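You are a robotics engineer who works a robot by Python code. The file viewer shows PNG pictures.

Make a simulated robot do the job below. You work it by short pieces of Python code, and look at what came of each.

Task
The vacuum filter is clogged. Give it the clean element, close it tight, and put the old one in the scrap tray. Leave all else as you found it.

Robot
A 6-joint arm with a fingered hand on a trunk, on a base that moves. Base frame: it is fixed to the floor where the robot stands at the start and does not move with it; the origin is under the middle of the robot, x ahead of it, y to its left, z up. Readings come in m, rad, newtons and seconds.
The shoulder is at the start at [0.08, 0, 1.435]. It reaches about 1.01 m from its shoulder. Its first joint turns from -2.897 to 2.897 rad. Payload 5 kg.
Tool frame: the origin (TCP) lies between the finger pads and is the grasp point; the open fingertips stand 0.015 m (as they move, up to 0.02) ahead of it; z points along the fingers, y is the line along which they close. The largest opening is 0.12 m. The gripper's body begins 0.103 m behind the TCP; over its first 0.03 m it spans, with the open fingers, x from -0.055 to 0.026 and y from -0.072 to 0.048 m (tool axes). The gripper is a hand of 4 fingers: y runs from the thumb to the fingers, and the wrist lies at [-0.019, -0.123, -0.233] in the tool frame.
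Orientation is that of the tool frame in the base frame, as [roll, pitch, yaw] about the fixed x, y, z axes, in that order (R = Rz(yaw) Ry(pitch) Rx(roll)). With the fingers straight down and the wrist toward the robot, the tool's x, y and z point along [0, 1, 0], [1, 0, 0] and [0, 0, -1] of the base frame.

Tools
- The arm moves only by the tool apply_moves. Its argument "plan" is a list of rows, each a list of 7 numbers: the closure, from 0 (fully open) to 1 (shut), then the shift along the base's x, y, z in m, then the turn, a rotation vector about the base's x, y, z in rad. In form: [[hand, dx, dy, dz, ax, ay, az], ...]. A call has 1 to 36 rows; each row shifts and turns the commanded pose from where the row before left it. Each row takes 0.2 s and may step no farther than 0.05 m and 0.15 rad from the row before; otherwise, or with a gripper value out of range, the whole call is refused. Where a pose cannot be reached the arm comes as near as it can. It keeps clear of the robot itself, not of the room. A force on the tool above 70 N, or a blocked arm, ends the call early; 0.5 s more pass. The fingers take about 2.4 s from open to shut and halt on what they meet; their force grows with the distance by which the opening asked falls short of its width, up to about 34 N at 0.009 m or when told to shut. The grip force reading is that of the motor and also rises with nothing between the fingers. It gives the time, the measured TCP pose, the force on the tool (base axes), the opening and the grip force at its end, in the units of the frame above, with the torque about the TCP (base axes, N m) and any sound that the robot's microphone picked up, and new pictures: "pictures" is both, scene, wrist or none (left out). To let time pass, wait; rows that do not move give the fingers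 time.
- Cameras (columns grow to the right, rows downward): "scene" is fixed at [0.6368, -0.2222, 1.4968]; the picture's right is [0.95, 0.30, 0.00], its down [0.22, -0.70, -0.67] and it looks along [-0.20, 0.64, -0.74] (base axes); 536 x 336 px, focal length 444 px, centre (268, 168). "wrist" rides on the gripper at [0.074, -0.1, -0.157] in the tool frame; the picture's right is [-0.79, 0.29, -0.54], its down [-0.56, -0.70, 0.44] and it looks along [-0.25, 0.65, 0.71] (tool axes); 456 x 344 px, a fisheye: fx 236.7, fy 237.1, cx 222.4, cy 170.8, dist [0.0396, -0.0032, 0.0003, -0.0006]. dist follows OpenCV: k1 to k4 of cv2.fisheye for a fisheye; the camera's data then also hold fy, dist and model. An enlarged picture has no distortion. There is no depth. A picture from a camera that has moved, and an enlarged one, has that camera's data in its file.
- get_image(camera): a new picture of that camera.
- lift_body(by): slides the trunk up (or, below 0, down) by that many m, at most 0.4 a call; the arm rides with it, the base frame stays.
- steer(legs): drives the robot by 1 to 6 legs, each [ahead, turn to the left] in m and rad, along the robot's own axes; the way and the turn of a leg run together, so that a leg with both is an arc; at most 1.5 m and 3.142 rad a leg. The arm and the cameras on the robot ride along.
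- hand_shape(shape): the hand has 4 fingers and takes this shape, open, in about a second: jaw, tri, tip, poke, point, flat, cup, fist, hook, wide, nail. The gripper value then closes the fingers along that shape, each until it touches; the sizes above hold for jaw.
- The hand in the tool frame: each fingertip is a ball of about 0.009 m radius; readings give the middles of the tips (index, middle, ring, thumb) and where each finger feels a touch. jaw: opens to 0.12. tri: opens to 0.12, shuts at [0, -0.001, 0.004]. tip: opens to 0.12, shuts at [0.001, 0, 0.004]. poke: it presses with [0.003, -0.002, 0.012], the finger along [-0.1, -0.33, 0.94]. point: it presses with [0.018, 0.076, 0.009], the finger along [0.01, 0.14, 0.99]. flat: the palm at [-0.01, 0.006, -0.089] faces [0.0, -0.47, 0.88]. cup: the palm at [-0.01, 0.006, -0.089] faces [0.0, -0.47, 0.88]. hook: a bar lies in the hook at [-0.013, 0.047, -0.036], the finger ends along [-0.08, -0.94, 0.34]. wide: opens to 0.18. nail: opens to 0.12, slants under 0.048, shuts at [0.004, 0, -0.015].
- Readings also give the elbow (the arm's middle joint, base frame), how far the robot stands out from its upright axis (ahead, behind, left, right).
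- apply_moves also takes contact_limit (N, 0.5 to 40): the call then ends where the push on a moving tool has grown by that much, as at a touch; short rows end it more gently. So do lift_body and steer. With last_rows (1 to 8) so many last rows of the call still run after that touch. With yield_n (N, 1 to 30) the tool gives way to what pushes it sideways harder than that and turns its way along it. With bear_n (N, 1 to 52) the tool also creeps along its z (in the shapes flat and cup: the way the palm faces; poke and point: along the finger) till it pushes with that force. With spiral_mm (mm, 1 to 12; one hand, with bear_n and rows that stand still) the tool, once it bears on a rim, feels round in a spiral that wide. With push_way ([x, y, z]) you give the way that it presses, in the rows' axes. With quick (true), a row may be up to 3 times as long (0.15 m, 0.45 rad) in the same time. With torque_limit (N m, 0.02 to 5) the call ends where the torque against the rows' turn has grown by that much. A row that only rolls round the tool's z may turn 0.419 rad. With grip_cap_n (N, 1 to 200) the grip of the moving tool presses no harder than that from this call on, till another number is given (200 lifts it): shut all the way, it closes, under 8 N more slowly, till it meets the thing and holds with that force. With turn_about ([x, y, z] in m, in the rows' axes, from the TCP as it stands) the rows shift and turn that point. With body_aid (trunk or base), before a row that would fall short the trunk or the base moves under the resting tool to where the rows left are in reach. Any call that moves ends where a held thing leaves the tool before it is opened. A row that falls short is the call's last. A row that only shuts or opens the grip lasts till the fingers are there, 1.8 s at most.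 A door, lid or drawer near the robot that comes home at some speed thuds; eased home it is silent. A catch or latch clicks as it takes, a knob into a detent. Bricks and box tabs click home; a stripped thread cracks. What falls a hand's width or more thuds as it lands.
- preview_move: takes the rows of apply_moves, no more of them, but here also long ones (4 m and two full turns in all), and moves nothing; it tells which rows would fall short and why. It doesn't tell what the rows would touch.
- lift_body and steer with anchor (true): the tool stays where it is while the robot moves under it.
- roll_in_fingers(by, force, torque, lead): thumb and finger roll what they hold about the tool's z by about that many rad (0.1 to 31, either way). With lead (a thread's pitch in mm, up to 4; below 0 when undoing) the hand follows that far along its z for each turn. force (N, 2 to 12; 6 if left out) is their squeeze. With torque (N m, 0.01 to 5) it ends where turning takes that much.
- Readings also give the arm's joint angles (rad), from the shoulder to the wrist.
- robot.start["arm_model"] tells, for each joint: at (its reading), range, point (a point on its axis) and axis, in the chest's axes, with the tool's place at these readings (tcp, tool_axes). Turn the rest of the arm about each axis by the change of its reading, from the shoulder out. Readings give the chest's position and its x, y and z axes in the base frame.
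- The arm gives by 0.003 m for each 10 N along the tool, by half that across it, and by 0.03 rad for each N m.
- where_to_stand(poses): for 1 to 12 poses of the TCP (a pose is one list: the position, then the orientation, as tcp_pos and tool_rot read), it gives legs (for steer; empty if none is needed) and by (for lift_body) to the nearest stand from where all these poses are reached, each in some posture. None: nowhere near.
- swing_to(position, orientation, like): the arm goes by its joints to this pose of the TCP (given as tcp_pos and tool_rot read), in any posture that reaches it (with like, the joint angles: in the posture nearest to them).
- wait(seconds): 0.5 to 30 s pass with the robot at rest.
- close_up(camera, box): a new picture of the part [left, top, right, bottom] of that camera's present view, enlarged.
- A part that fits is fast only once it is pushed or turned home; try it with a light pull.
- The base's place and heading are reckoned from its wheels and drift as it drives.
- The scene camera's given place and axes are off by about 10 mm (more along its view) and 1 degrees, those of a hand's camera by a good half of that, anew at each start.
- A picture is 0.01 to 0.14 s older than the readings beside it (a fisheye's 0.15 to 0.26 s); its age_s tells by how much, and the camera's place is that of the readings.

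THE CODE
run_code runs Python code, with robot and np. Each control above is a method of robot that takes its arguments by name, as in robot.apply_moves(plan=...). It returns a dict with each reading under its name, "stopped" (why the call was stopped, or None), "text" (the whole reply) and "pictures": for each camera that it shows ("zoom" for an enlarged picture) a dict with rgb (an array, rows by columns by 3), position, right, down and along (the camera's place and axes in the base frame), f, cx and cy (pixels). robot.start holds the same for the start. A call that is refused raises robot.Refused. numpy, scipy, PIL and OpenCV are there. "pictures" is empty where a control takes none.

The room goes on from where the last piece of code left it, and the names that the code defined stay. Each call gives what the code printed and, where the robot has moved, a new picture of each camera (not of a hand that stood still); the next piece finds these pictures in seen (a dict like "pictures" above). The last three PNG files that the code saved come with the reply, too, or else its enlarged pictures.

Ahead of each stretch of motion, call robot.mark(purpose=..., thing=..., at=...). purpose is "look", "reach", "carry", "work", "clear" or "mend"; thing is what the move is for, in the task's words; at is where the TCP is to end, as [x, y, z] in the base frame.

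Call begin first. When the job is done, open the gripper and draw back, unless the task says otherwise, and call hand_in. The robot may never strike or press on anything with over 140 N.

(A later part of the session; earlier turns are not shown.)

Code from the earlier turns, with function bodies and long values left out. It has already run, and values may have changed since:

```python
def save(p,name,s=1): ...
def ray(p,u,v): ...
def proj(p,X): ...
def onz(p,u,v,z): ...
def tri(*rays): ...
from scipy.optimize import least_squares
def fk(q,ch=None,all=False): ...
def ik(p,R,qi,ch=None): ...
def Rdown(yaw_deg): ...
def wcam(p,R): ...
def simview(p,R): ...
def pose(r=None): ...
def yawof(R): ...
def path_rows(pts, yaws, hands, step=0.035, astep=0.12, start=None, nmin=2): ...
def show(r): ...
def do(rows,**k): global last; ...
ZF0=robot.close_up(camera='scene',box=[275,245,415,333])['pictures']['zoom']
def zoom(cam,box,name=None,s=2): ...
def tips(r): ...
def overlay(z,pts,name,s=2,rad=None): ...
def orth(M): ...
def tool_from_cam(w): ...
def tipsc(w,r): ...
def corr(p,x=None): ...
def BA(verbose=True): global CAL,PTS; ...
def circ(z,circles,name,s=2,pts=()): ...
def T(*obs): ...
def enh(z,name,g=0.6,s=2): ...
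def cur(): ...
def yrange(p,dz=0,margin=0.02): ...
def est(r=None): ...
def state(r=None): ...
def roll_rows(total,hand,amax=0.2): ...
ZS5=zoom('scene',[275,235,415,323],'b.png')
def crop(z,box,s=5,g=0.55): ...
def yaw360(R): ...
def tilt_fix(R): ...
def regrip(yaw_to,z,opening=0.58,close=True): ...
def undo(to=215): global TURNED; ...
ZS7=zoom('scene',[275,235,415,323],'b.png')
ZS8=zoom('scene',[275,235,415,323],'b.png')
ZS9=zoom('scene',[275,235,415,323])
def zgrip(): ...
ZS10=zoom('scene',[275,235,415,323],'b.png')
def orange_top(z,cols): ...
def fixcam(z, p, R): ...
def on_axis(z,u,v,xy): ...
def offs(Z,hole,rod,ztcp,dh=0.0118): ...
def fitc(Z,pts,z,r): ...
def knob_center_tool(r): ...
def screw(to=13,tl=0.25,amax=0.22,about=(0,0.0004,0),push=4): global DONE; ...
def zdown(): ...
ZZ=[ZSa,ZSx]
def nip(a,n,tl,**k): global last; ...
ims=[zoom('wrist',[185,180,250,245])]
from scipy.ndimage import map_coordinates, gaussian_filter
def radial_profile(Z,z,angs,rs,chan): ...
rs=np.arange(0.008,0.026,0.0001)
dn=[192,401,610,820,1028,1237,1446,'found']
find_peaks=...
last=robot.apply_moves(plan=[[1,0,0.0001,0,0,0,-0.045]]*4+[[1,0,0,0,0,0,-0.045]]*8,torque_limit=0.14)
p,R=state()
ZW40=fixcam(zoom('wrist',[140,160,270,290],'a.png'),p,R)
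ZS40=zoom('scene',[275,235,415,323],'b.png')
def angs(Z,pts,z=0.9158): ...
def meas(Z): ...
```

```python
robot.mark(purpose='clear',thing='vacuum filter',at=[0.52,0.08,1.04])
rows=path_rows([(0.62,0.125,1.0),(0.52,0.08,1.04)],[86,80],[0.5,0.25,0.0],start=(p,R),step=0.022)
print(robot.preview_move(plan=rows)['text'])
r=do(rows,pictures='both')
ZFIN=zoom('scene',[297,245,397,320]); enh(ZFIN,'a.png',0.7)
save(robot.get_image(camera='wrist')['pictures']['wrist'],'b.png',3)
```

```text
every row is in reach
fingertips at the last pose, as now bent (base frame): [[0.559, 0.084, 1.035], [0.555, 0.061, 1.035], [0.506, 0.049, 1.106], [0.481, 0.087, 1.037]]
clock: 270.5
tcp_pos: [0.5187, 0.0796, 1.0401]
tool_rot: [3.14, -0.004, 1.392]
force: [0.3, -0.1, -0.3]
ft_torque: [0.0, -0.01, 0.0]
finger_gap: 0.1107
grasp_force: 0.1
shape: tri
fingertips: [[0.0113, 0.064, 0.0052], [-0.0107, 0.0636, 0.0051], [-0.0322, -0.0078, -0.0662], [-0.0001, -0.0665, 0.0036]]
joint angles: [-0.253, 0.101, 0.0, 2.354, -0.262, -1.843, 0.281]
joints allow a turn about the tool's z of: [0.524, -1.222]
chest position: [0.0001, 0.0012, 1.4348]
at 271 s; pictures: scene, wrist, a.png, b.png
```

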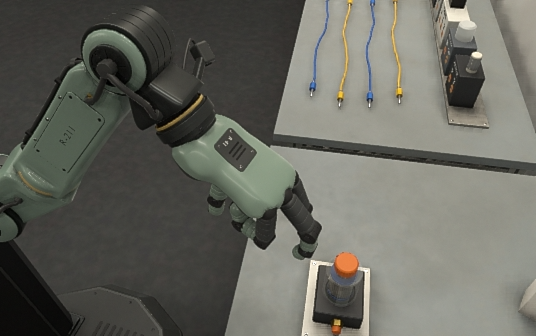

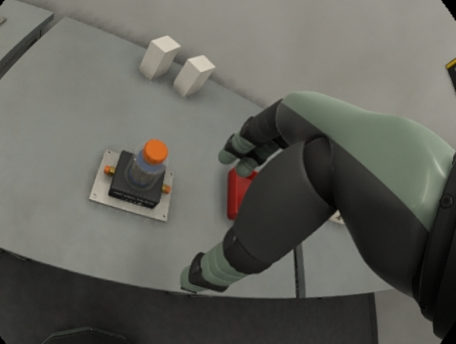

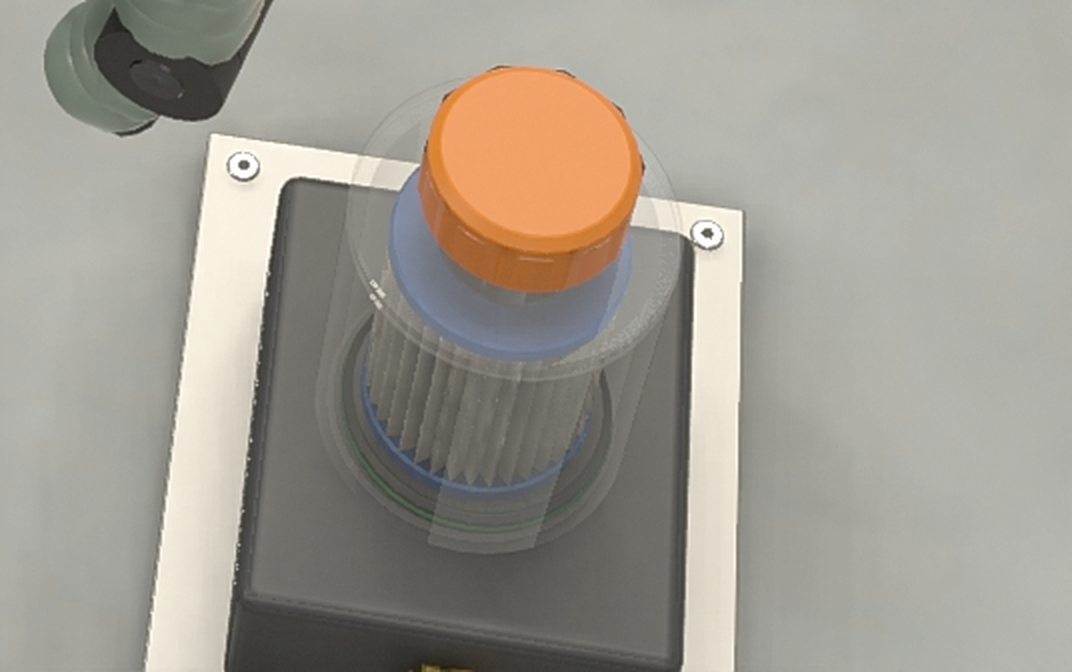

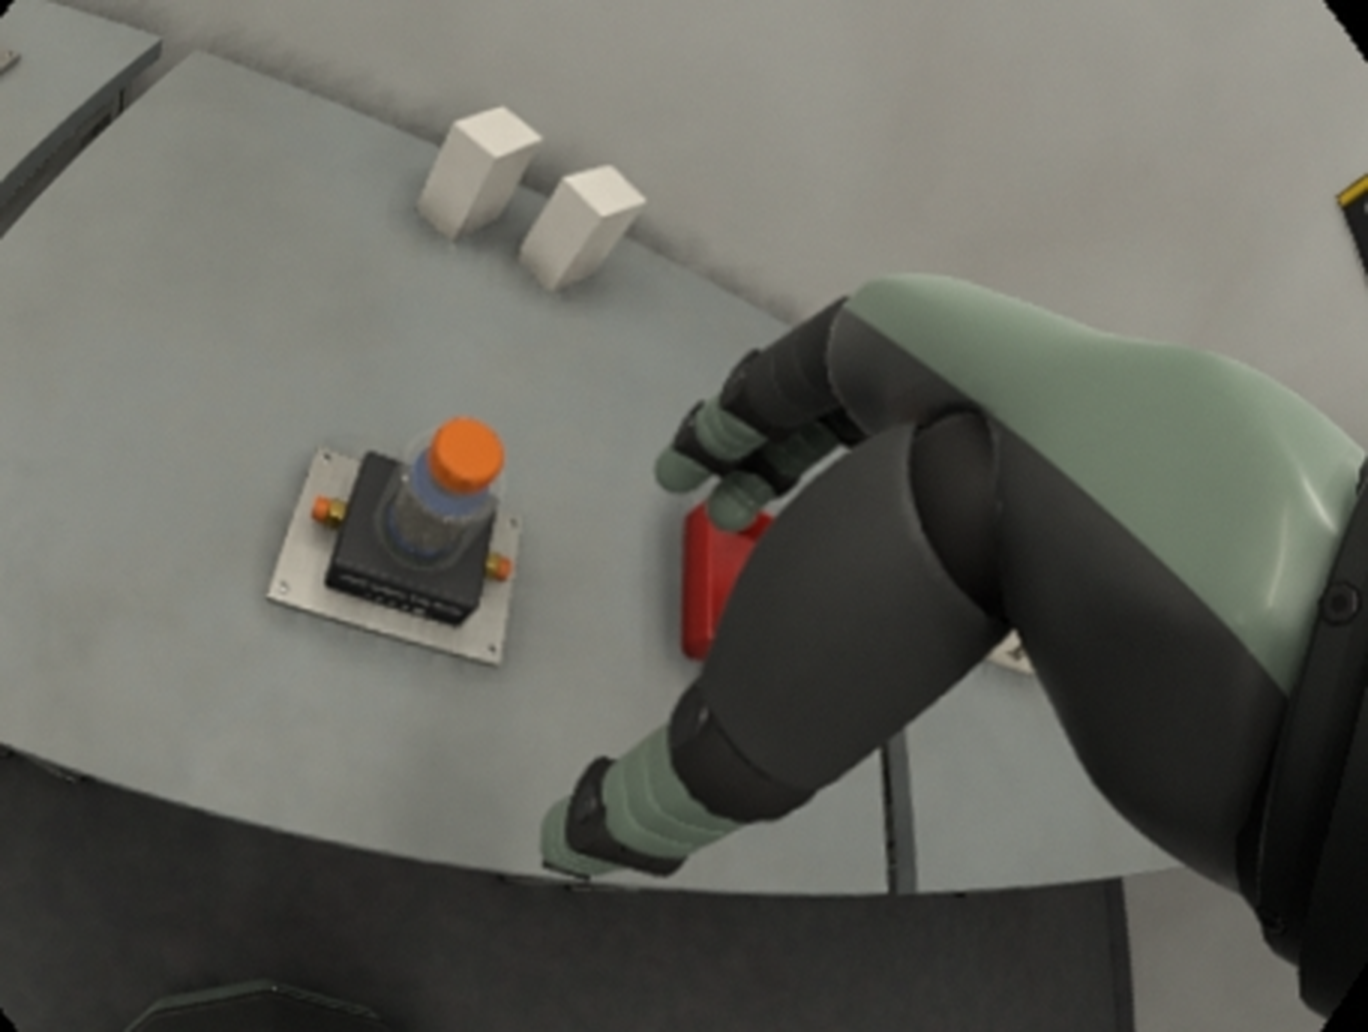

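Request:
hand_in()

```text
Handed in.
```

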